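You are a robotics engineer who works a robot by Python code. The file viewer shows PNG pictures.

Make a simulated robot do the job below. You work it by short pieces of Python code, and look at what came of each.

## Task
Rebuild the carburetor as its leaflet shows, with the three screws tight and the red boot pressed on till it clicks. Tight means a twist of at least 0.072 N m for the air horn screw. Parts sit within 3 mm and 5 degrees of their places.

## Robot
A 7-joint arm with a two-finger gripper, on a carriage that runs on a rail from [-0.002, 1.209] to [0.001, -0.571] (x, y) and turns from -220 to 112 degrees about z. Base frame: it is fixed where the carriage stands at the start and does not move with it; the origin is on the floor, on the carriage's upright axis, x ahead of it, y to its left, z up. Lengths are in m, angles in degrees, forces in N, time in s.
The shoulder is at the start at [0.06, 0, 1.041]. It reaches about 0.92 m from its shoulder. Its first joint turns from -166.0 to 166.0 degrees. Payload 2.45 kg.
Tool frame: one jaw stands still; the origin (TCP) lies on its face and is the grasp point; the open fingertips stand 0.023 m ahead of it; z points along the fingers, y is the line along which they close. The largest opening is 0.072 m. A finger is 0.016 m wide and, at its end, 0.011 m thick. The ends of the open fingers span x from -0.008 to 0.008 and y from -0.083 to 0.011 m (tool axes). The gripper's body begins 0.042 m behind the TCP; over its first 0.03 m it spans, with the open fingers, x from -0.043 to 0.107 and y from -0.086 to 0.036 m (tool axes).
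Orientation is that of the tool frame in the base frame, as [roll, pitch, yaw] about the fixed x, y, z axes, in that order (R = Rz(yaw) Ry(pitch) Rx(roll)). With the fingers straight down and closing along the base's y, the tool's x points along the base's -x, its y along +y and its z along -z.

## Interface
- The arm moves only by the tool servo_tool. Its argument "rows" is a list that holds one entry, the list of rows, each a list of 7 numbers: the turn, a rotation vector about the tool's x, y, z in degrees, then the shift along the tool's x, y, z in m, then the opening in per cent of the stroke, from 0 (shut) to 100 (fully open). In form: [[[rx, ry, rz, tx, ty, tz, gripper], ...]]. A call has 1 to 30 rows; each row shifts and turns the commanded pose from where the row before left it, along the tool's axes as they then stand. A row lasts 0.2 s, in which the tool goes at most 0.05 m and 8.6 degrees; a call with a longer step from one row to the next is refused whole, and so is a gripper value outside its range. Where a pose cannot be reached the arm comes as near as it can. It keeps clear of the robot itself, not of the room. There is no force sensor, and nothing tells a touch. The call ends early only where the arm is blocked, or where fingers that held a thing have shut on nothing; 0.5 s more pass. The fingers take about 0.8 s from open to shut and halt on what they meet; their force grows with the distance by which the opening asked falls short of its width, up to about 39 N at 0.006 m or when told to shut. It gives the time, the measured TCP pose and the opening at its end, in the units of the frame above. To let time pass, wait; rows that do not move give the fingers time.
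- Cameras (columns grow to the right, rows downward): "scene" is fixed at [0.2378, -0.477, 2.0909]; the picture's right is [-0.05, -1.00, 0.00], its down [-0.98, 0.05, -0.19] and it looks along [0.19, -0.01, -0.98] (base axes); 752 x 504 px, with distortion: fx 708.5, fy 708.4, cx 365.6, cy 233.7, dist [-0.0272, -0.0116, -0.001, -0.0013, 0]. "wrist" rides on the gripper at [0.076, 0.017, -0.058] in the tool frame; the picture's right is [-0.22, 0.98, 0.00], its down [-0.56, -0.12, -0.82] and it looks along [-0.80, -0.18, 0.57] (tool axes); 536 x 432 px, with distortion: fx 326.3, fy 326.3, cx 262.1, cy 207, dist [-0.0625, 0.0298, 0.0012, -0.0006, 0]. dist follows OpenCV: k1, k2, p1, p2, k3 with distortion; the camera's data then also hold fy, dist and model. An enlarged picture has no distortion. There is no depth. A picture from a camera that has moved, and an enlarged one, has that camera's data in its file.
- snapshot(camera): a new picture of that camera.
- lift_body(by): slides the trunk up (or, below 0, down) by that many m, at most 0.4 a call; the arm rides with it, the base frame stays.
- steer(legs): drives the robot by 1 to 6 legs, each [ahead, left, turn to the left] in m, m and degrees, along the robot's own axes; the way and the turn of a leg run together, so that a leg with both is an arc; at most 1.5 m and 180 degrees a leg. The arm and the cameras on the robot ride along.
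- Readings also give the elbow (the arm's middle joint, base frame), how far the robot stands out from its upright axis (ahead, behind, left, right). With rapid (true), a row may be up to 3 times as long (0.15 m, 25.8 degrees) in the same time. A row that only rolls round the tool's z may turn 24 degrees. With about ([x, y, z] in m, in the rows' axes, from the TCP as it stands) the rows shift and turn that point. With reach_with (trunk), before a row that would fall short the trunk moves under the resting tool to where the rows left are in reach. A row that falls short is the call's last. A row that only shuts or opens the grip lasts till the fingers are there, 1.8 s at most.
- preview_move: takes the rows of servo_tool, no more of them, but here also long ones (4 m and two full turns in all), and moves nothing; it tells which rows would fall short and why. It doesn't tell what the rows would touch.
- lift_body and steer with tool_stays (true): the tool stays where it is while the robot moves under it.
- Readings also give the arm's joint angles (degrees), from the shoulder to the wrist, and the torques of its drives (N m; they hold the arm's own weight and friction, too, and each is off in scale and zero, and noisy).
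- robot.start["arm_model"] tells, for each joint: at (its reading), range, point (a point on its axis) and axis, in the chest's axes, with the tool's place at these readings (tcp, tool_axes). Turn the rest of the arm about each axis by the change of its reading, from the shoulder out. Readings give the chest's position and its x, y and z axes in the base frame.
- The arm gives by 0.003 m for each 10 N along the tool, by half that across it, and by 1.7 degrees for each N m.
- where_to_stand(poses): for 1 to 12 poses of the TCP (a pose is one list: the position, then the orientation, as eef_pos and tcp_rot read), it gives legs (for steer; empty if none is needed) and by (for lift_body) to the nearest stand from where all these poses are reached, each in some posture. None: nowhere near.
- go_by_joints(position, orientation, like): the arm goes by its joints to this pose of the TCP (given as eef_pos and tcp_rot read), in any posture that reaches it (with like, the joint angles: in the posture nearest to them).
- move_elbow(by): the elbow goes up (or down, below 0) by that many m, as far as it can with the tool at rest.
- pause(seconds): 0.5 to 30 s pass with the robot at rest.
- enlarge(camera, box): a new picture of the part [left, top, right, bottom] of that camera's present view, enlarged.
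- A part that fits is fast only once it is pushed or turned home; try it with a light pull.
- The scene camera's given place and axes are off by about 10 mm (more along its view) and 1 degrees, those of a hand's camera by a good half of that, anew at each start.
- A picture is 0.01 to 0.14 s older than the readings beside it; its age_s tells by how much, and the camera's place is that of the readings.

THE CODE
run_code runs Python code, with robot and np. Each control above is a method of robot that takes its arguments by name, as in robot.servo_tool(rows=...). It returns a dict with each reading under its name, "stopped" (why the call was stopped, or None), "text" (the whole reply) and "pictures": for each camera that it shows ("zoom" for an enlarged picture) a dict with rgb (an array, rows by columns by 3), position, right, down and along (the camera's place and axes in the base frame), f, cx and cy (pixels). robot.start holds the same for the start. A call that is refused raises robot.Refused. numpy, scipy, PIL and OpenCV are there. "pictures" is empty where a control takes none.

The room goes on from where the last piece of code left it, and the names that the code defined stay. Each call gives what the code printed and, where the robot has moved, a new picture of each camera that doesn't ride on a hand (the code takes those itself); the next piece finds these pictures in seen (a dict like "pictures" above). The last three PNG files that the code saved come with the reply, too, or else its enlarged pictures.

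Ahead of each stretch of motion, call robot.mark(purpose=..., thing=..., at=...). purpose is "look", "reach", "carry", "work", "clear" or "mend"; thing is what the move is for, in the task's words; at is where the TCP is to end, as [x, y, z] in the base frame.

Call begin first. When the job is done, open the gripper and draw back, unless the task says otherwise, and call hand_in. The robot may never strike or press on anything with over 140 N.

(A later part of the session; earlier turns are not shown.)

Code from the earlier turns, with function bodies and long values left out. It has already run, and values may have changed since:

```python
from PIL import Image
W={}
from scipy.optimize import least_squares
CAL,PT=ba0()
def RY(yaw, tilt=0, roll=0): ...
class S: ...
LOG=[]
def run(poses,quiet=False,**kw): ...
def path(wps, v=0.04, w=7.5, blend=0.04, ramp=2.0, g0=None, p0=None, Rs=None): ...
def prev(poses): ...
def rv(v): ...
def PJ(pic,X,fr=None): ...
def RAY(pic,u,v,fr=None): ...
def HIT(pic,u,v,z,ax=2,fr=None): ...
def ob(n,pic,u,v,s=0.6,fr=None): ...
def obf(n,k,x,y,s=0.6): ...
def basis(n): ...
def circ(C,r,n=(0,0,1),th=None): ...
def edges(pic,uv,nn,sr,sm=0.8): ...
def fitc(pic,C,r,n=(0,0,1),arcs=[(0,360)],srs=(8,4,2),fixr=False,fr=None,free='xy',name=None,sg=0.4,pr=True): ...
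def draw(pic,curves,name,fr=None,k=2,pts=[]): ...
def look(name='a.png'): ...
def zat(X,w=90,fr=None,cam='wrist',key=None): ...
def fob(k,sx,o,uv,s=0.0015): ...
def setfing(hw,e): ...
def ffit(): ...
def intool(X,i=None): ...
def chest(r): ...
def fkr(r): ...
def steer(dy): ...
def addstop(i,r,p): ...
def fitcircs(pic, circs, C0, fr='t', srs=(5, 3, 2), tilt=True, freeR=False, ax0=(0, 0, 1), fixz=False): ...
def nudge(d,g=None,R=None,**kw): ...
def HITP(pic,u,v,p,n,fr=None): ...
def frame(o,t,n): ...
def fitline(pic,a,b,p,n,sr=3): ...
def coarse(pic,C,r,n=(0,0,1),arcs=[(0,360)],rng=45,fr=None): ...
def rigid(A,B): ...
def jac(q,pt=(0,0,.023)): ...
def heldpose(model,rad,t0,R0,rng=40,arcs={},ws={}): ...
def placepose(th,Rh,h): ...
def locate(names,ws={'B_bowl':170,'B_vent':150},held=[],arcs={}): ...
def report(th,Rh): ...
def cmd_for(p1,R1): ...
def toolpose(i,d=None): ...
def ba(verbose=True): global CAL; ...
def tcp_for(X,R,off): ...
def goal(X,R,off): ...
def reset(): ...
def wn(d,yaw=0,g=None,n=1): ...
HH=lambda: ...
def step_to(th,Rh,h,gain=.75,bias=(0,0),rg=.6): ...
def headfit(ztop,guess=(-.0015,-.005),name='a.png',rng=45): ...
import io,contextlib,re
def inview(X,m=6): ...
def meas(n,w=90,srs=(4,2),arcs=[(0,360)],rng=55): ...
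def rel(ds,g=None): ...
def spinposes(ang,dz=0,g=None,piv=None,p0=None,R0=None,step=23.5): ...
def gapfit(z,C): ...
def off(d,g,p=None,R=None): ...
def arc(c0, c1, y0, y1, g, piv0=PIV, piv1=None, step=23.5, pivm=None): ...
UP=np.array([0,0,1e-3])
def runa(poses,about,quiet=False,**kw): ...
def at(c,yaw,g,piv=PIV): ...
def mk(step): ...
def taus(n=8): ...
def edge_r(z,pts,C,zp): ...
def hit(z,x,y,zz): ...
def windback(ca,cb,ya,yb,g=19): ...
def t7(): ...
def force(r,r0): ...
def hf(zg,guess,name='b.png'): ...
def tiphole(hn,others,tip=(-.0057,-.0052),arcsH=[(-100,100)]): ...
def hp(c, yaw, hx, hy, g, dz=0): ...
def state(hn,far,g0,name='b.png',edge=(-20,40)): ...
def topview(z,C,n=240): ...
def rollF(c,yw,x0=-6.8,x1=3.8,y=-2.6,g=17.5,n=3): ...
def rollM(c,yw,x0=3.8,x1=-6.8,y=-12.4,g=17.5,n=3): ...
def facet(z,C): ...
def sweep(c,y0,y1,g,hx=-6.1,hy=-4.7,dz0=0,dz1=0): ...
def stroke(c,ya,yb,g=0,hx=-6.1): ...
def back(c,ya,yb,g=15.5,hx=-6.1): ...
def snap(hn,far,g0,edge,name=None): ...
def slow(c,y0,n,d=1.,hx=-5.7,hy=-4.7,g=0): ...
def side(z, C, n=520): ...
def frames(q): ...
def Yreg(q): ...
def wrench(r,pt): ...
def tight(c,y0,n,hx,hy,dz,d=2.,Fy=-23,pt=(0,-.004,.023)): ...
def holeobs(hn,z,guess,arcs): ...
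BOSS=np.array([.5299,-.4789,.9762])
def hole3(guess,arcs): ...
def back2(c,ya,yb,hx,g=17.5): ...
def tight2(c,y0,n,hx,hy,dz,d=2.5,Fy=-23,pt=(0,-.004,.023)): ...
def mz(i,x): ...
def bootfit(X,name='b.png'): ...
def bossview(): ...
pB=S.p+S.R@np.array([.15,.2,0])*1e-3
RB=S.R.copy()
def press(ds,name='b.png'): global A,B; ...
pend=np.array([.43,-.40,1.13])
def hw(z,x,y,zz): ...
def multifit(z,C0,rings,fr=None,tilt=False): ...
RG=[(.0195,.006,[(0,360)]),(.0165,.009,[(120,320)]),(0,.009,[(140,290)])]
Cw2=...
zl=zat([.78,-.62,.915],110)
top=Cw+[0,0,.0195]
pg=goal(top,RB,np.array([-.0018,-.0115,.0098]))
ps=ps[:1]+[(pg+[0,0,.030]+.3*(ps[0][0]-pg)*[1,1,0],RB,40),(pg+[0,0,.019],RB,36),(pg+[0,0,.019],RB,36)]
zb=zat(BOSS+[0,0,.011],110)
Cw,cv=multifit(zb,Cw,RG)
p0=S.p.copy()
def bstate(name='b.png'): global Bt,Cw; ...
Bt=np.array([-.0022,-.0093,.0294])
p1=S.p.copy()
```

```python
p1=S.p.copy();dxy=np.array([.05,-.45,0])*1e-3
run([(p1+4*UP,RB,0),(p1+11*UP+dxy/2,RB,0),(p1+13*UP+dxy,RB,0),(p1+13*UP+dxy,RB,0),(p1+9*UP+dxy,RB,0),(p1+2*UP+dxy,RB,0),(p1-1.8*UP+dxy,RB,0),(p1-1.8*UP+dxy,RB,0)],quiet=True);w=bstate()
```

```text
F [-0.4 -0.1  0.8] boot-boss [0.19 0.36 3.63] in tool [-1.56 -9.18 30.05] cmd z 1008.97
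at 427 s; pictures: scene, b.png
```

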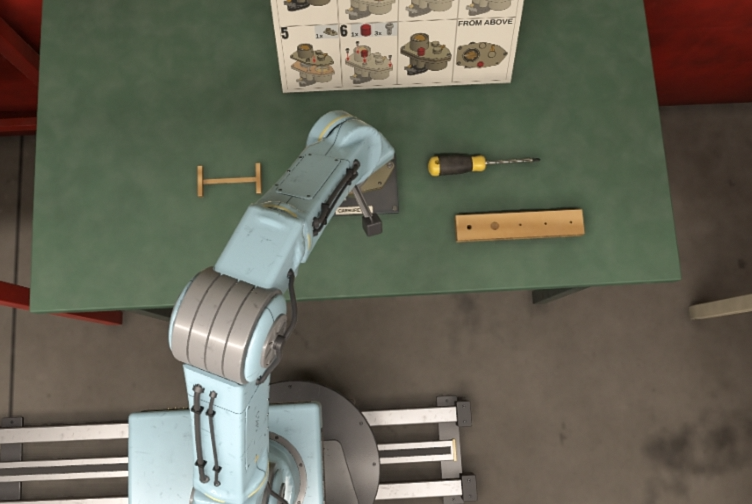

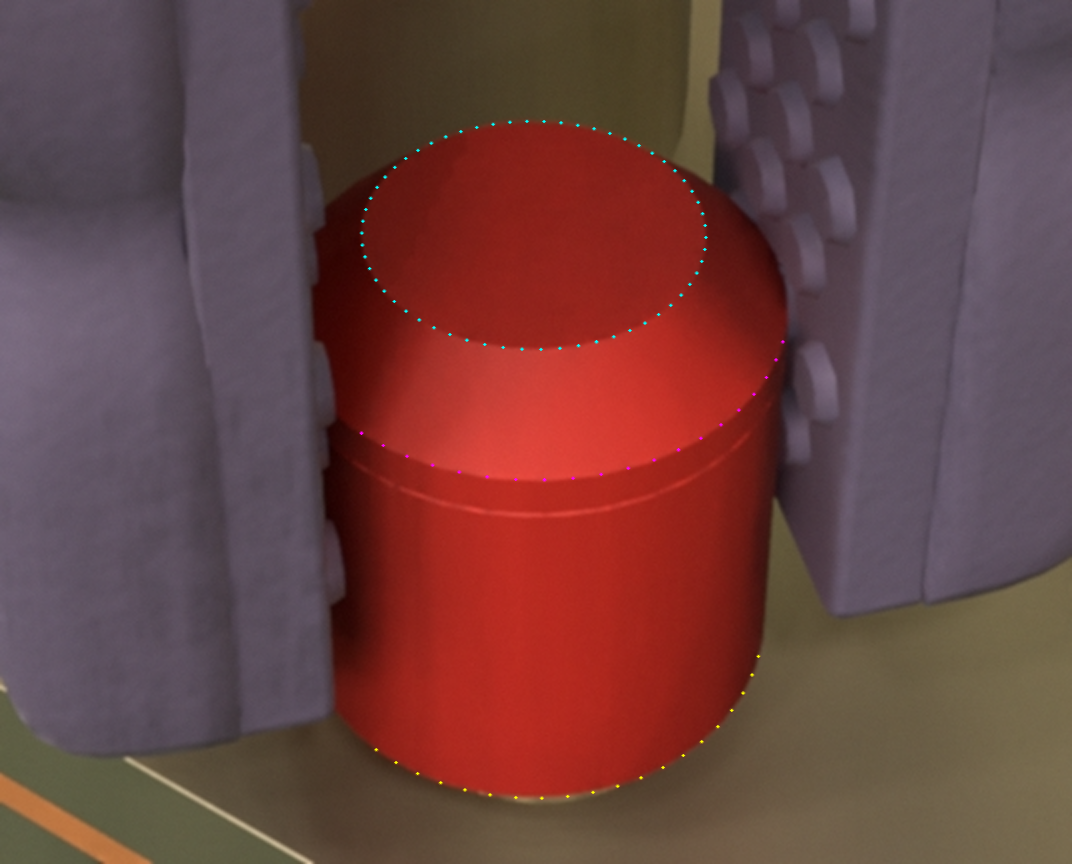

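```python
robot.mark(purpose='work',thing='red boot',at=[float(v) for v in S.p-3.1*UP])
p2=S.p+np.array([-.1,-.25,0])*1e-3
for d in [2.2,3.2,4.2,6.5,9]:
    run([(p2-d*UP,RB,0)]*2,quiet=True);w=bstate()
```

```text
F [0.3 0.3 0.4] boot-boss [0.27 0.43 1.99] in tool [-1.56 -9.18 30.05] cmd z 1006.77
F [ 0.2 -1.1  2.5] boot-boss [0.02 0.01 0.59] in tool [-1.57 -9.18 30.05] cmd z 1005.77
F [-1.7 -2.2  6.2] boot-boss [-0.01  0.02  0.63] in tool [-1.57 -9.17 30.06] cmd z 1004.77
F [-1.4 -2.5 10.6] boot-boss [0.   0.02 0.6 ] in tool [-1.57 -9.17 30.05] cmd z 1002.47
F [-0.1 -1.8 16.8] boot-boss [ 0.02 -0.01  0.61] in tool [-1.57 -9.18 30.02] cmd z 999.97
at 429 s; pictures: scene, b.png
```

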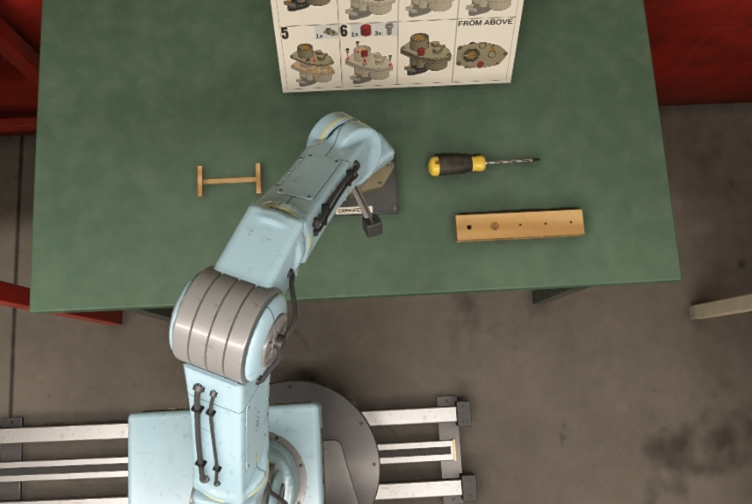

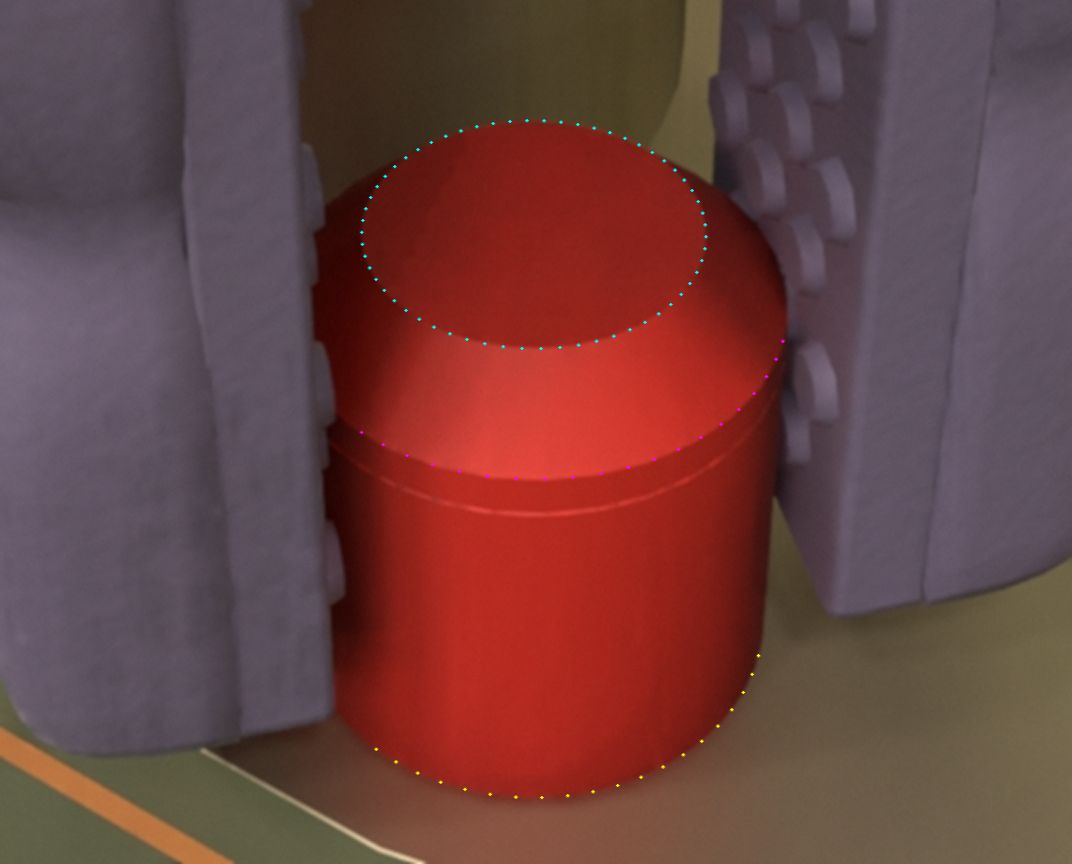

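```python
pz=lambda zz:np.array([p2[0]+.0001,p2[1]+.0004,zz*1e-3])
run([(pz(1002),RB,0),(pz(1003.6),RB,0),(pz(1003.6),RB,0)],quiet=True);w=bstate(None);zz=1003.6
for k in range(4):
    if w[2]<-1.8: break
    zz+=float(np.clip((w[2]+2.5)/4,.4,1.2));run([(pz(zz),RB,0)]*2,quiet=True);w=bstate(None)
r=robot.pause(seconds=1.0);print(wrench(r,(-.001,-.0085,.028)).round(1),r['eef_pos'],S.last['eef_pos'])
reset();w=bstate()
```

```text
F [-0.9  0.2  9.3] boot-boss [ 0.07 -0.06  0.6 ] in tool [-1.56 -9.2  30.01] cmd z 1003.6
F [-0.  -1.   6.8] boot-boss [ 0.07 -0.06  0.59] in tool [-1.57 -9.2  30.02] cmd z 1004.8
F [-0.4  1.7  0.2] boot-boss [ 0.06 -0.03  0.59] in tool [-1.57 -9.2  30.03] cmd z 1006.0
F [-0.8  2.1 -0.6] boot-boss [ 0.05 -0.05  0.61] in tool [-1.56 -9.21 30.02] cmd z 1006.68
F [-0.5  0.8 -3.9] boot-boss [ 0.07 -0.05  0.58] in tool [-1.58 -9.2  30.03] cmd z 1007.16
[-0.2  0.7 -5.6 -0. ] [0.5254, -0.472, 1.0074] [0.5254, -0.472, 1.0074]
F [-0.5  0.8 -3.9] boot-boss [ 0.04 -0.02  0.59] in tool [-1.6  -9.19 30.05] cmd z 1007.16
at 433 s; pictures: scene, b.png
```

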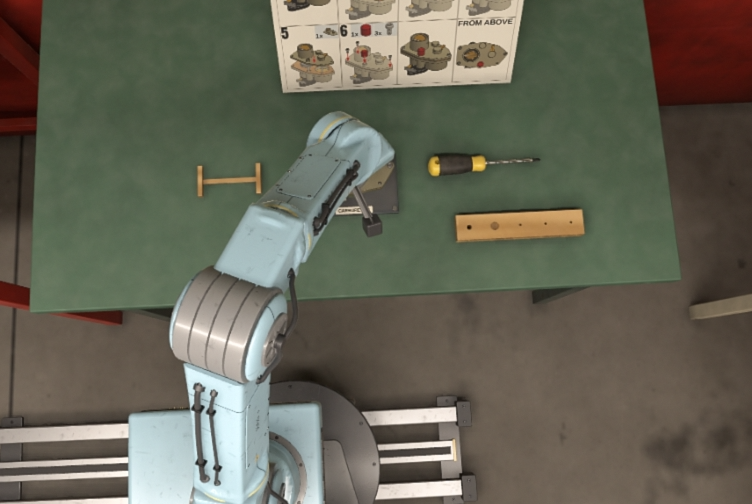

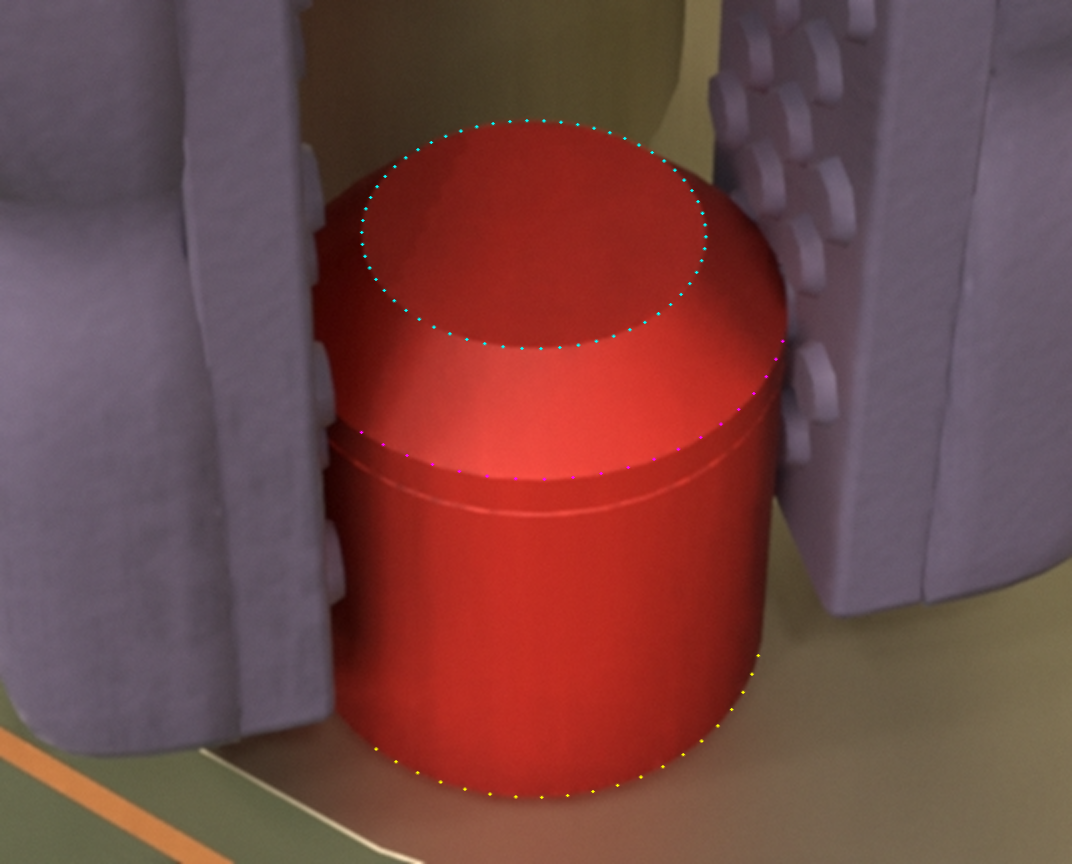

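```python
robot.mark(purpose='clear',thing='red boot',at=[float(v) for v in pend])
pn=pz(1005.4)
run([(pn,RB,0),(pn,RB,0),(pn,RB,0),(pn,RB,35),(pn+RB@np.array([0,2.5,0])*1e-3,RB,35),(pn+RB@np.array([0,3,-4])*1e-3,RB,35),(pn+RB@np.array([.5,3,-15])*1e-3,RB,35),(pn+RB@np.array([2,5,-30])*1e-3,RB,45)])
look('a.png');locate(['H_dow','S3'])
zb=zat(BOSS+[0,0,.011],110);Cw,cv=multifit(zb,BOSS+[0,0,.0008],RG);print('boot-boss',((Cw-BOSS)*1e3).round(2));draw(zb,cv,'b.png')
```

```text
t 435.1 pos [0.5204, -0.4666, 1.0353] rot [-179.8, 0.1, -145.0] open 0.0327 | err mm [-1.8  0.1 -0.1] deg [-0.11 -0.2  -0.  ] stopped None
   q [10.8, 26.4, -13.3, 102.7, -8.7, 60.3, -78.2] tau [2.15, -24.86, -0.7, -8.22, 0.14, -0.02, -0.05] chest [-0.0004, -0.2976, 1.042]
stop 309 vs cmd mm: fk [-3.2  0.5  1.2] read [-1.8  0.1 -0.1] cam [-2.  -0.5  1.1] rot [-0.05 -0.19 -0.02]
H_dow [ 531.21 -524.73  976.24] D 5.75 inl 114 / 120 med 0.25
S3 [ 536.34 -418.33  980.  ] D 5.79 inl 106 / 120 med 0.2
located: true-cmd mm [-3.01 -0.29  0.37] deg [-0.12 -0.2   0.07] res [ 0.8 -0.2 -0.4 -0.7 -0.1  1.  -0.1  0.3  0.1 -0.4]
inl 326 331 0.25
boot-boss [ 0.01 -0.02  0.57]
at 435 s; pictures: scene, a.png, b.png
```

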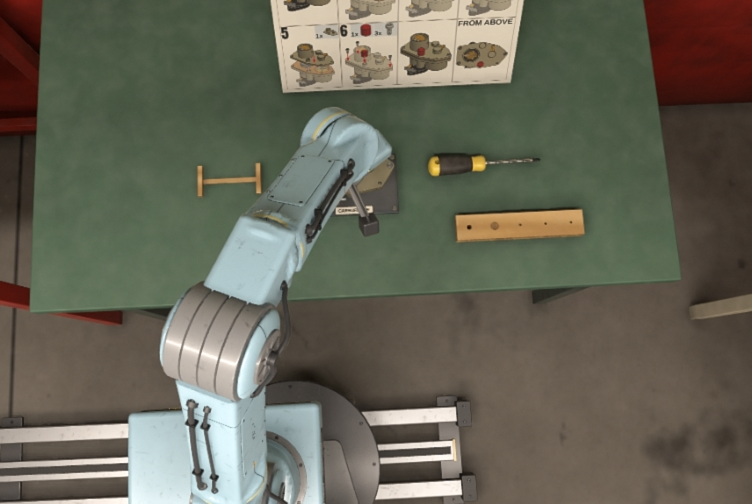

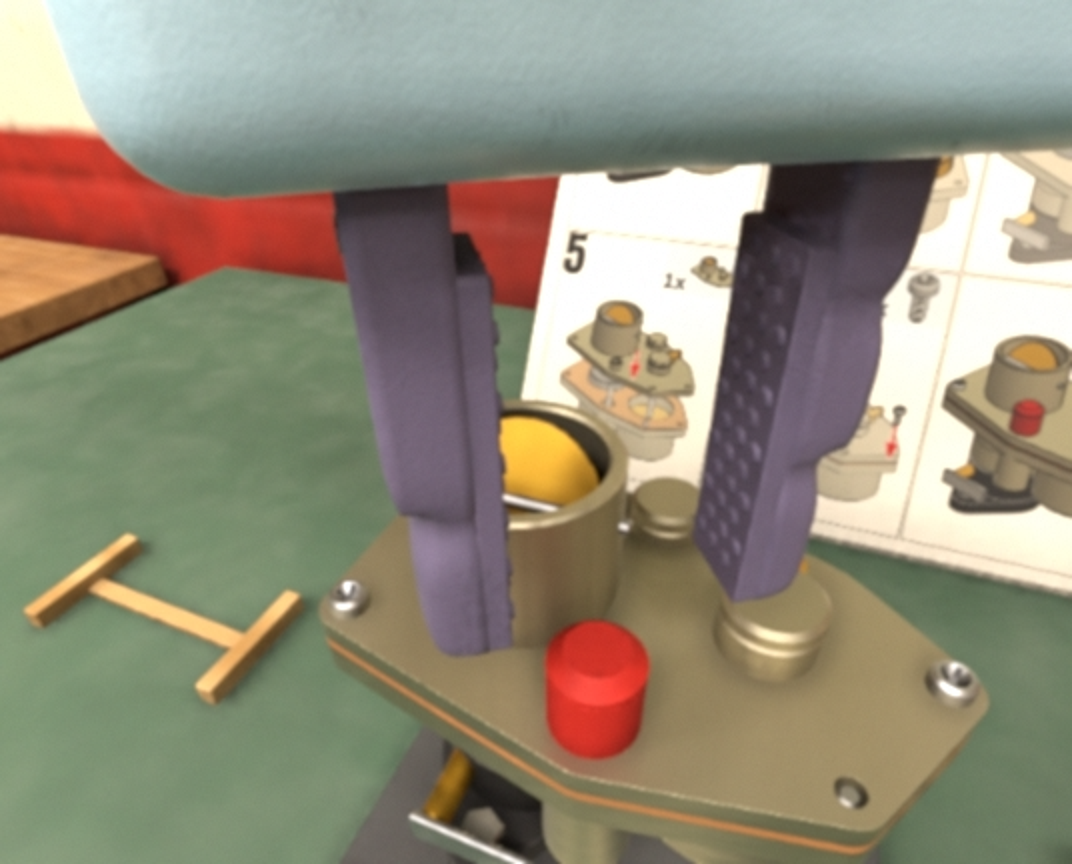

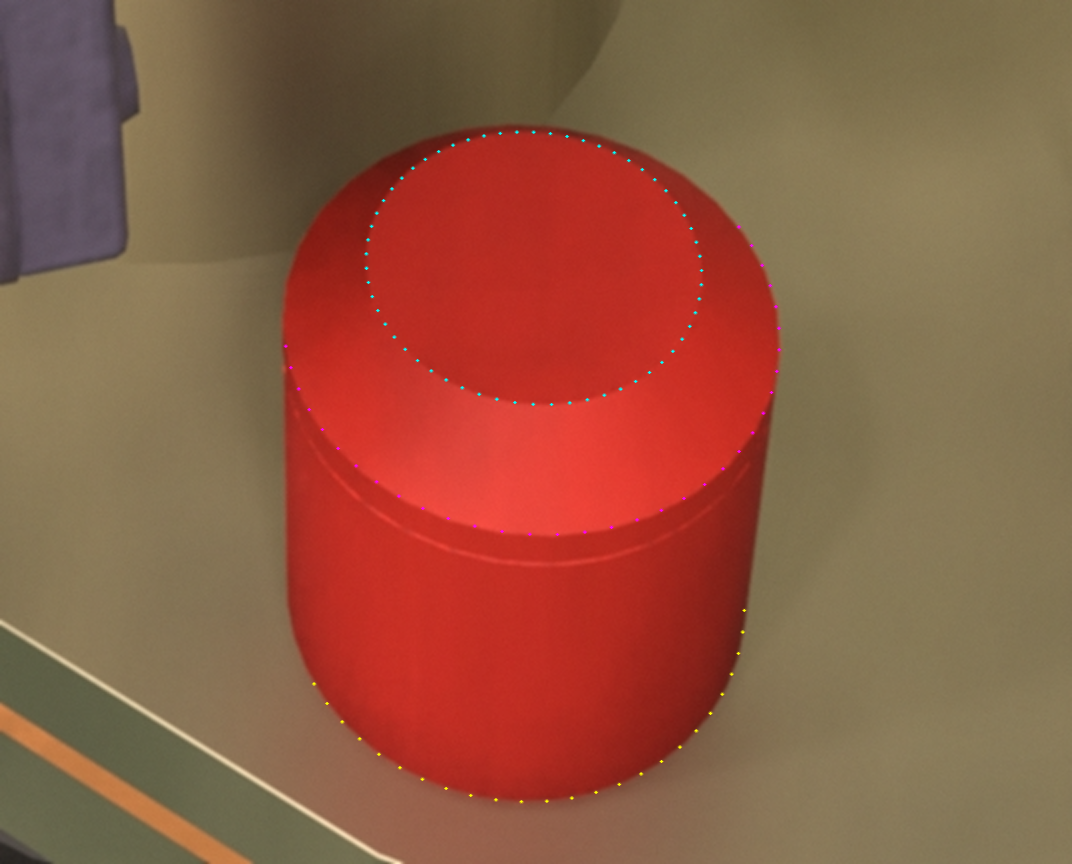

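```python
pend=np.array([.42,-.36,1.12])
robot.mark(purpose='clear',thing='carburetor',at=[float(v) for v in pend])
ps=path([(S.p+[-.02,.003,.03],RB,80),(pend,RY(190),100)],blend=.03);ps.append(ps[-1]);prev(ps)
run(ps);look('a.png')
zs=zat([.56,-.48,.976],125,cam='scene');Image.fromarray(zs['rgb']).resize((1504,1008),Image.BICUBIC).save('b.png')
p=robot.snapshot(camera='scene')['pictures']['scene'];Image.fromarray(np.vstack([robot.start['pictures']['scene']['rgb'],p['rgb']])).resize((1128,1512),Image.BICUBIC).save('c.png')
```

```text
every row is in reach
t 437.0 pos [0.417, -0.3601, 1.1224] rot [-179.9, 0.1, -169.8] open 0.072 | err mm [-3.  -0.1  2.4] deg [-0.08 -0.12  0.2 ] stopped None
   q [-4.0, 4.2, -15.2, 118.1, -17.3, 67.8, -40.1] tau [2.16, -14.43, 0.03, -8.83, 0.07, 0.02, -0.02] chest [-0.0005, -0.2976, 1.042]
stop 310 vs cmd mm: fk [-3.9  0.4  2.4] read [-3.  -0.1  2.4] cam [-1.6 -0.3  3. ] rot [-0.02 -0.11  0.11]
at 437 s; pictures: scene, a.png, b.png, c.png
```

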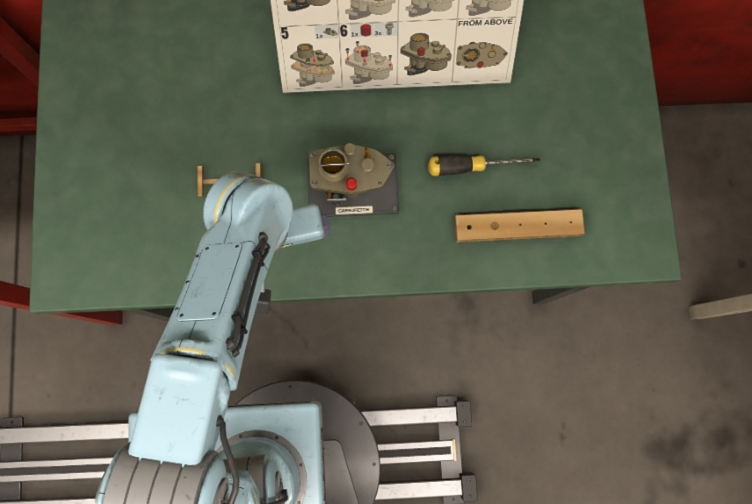

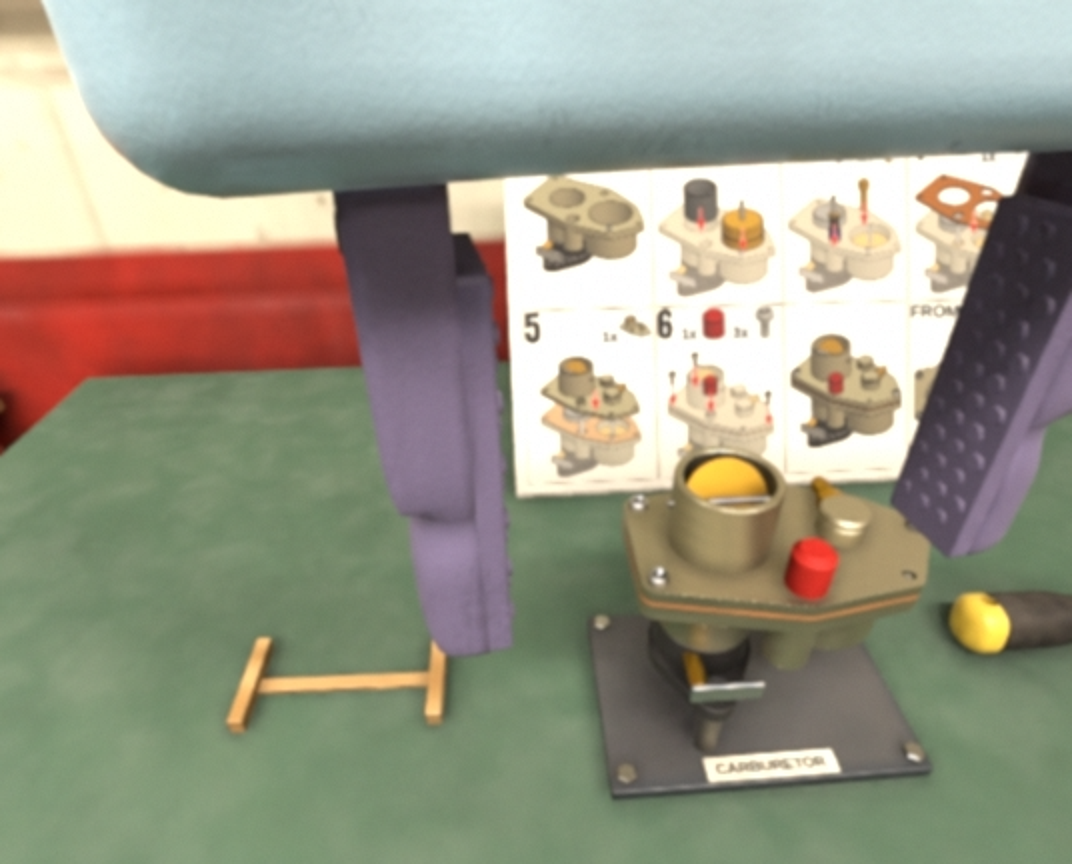

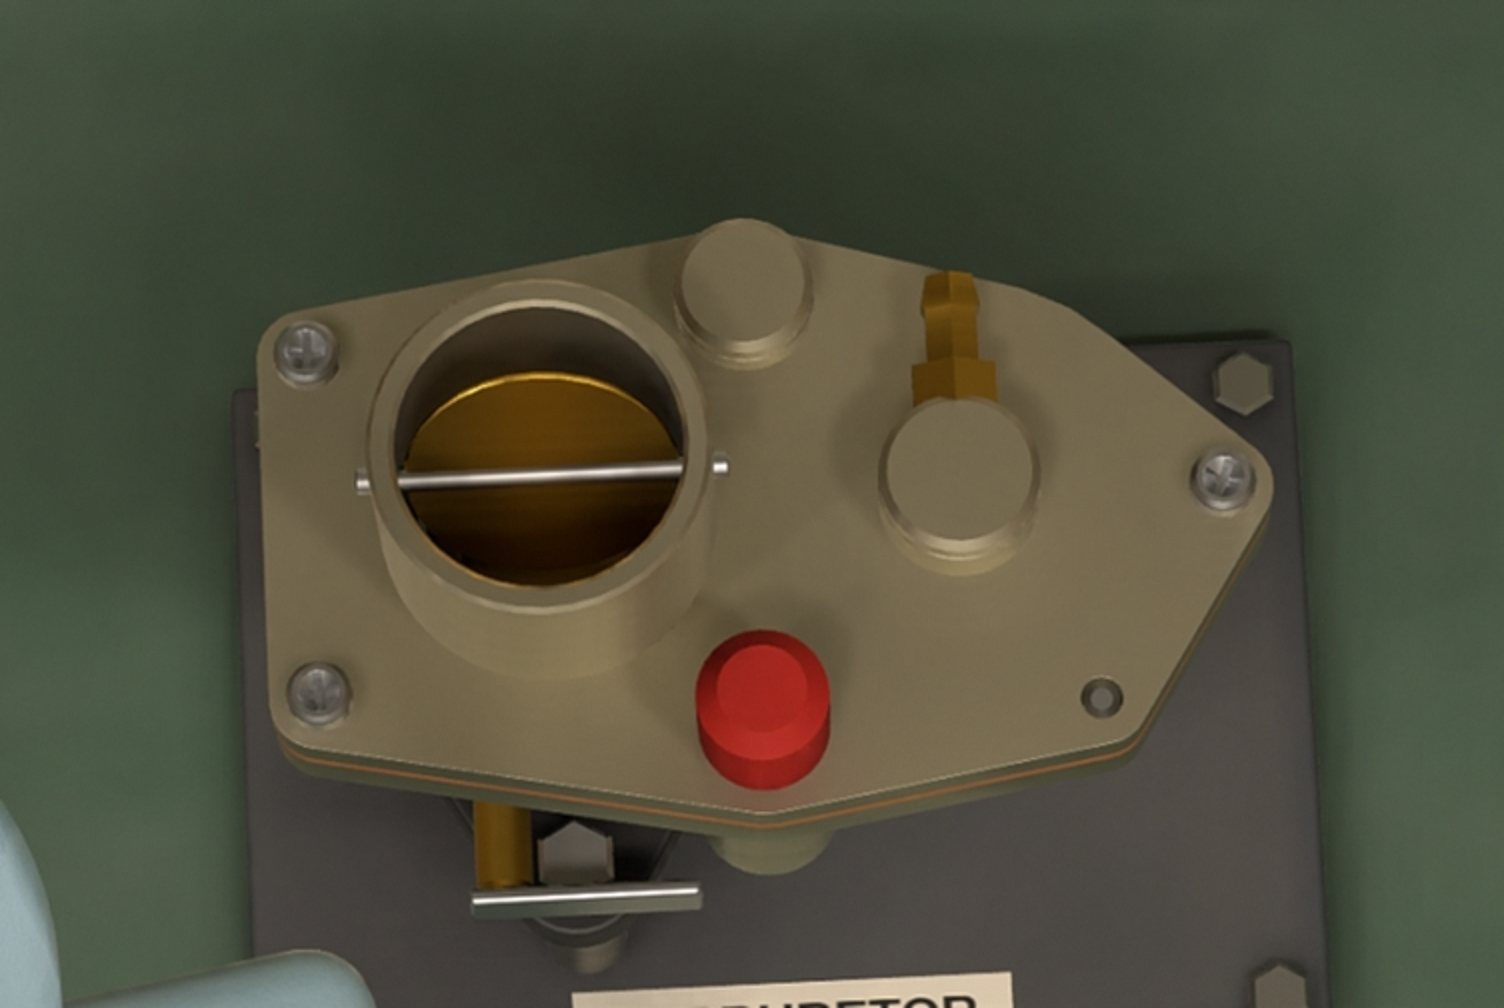

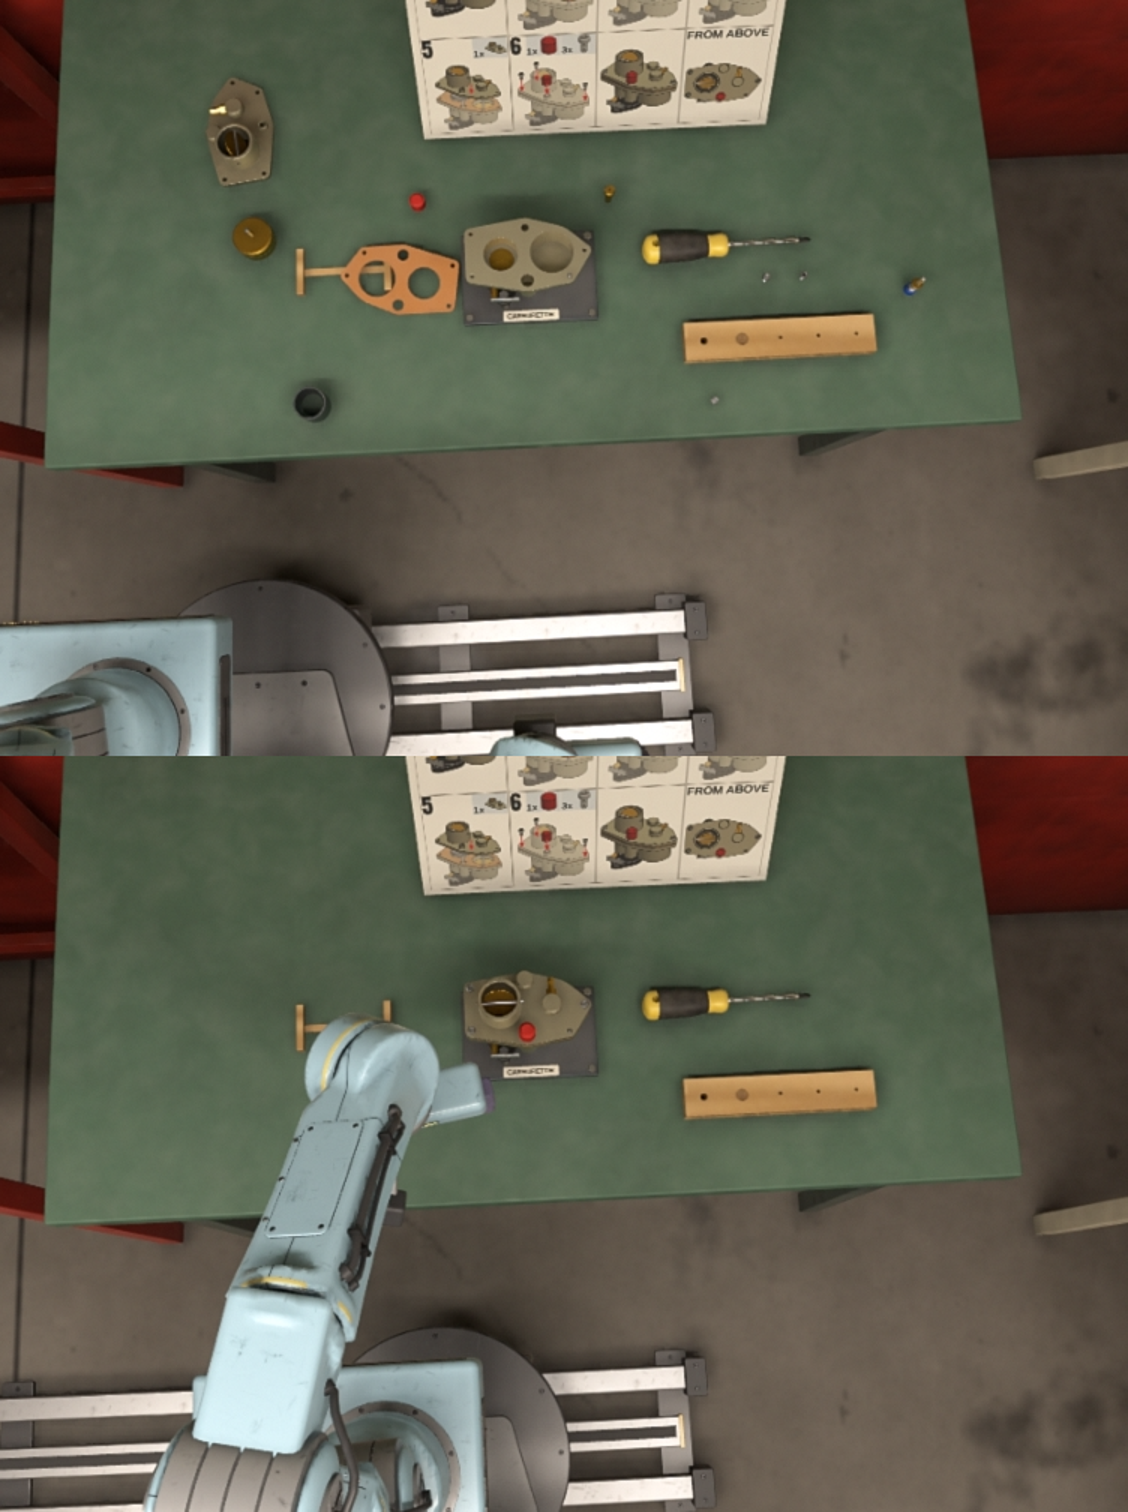

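```python
locate(['H_dow','S3','S2','fcap'])
zb=zat(BOSS+[0,0,.011],90);Cw,cv=multifit(zb,BOSS+[0,0,.0008],[(.0195,.006,[(0,360)]),(.0165,.009,[(60,240)]),(0,.009,[(80,220)])]);print('boot-boss',((Cw-BOSS)*1e3).round(2));draw(zb,[circ(BOSS+[0,0,.0006],.009)[::3],circ(BOSS+[0,0,.0201],.006)[::3]],'b.png')
```

```text
H_dow [ 532.64 -523.82  976.24] D 5.69 inl 116 / 120 med 0.26
S2 [ 586.02 -417.53  980.06] D 5.67 inl 92 / 120 med 0.27
fcap [ 561.85 -505.76  989.35] D 19.67 inl 76 / 120 med 0.13
located: true-cmd mm [-4.55 -0.81  1.46] deg [-0.07 -0.08  0.12] res [-0.3 -1.4 -0.6 -0.6  0.4  0.   0.2  0.5 -0.  -0.6 -0.4 -0. ]
inl 298 311 0.24
boot-boss [ 0.35 -0.35  0.36]
at 437 s; pictures: b.png
```

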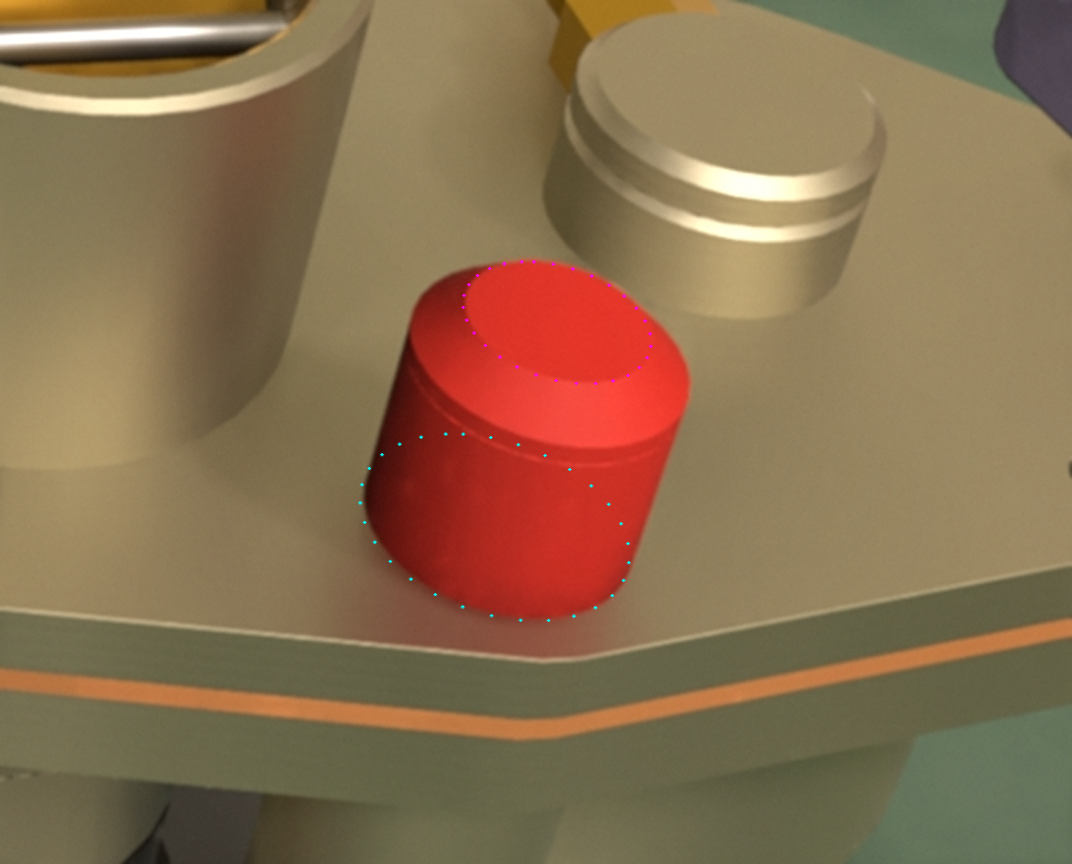

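Request:
hand_in()

```text
Handed in.
```

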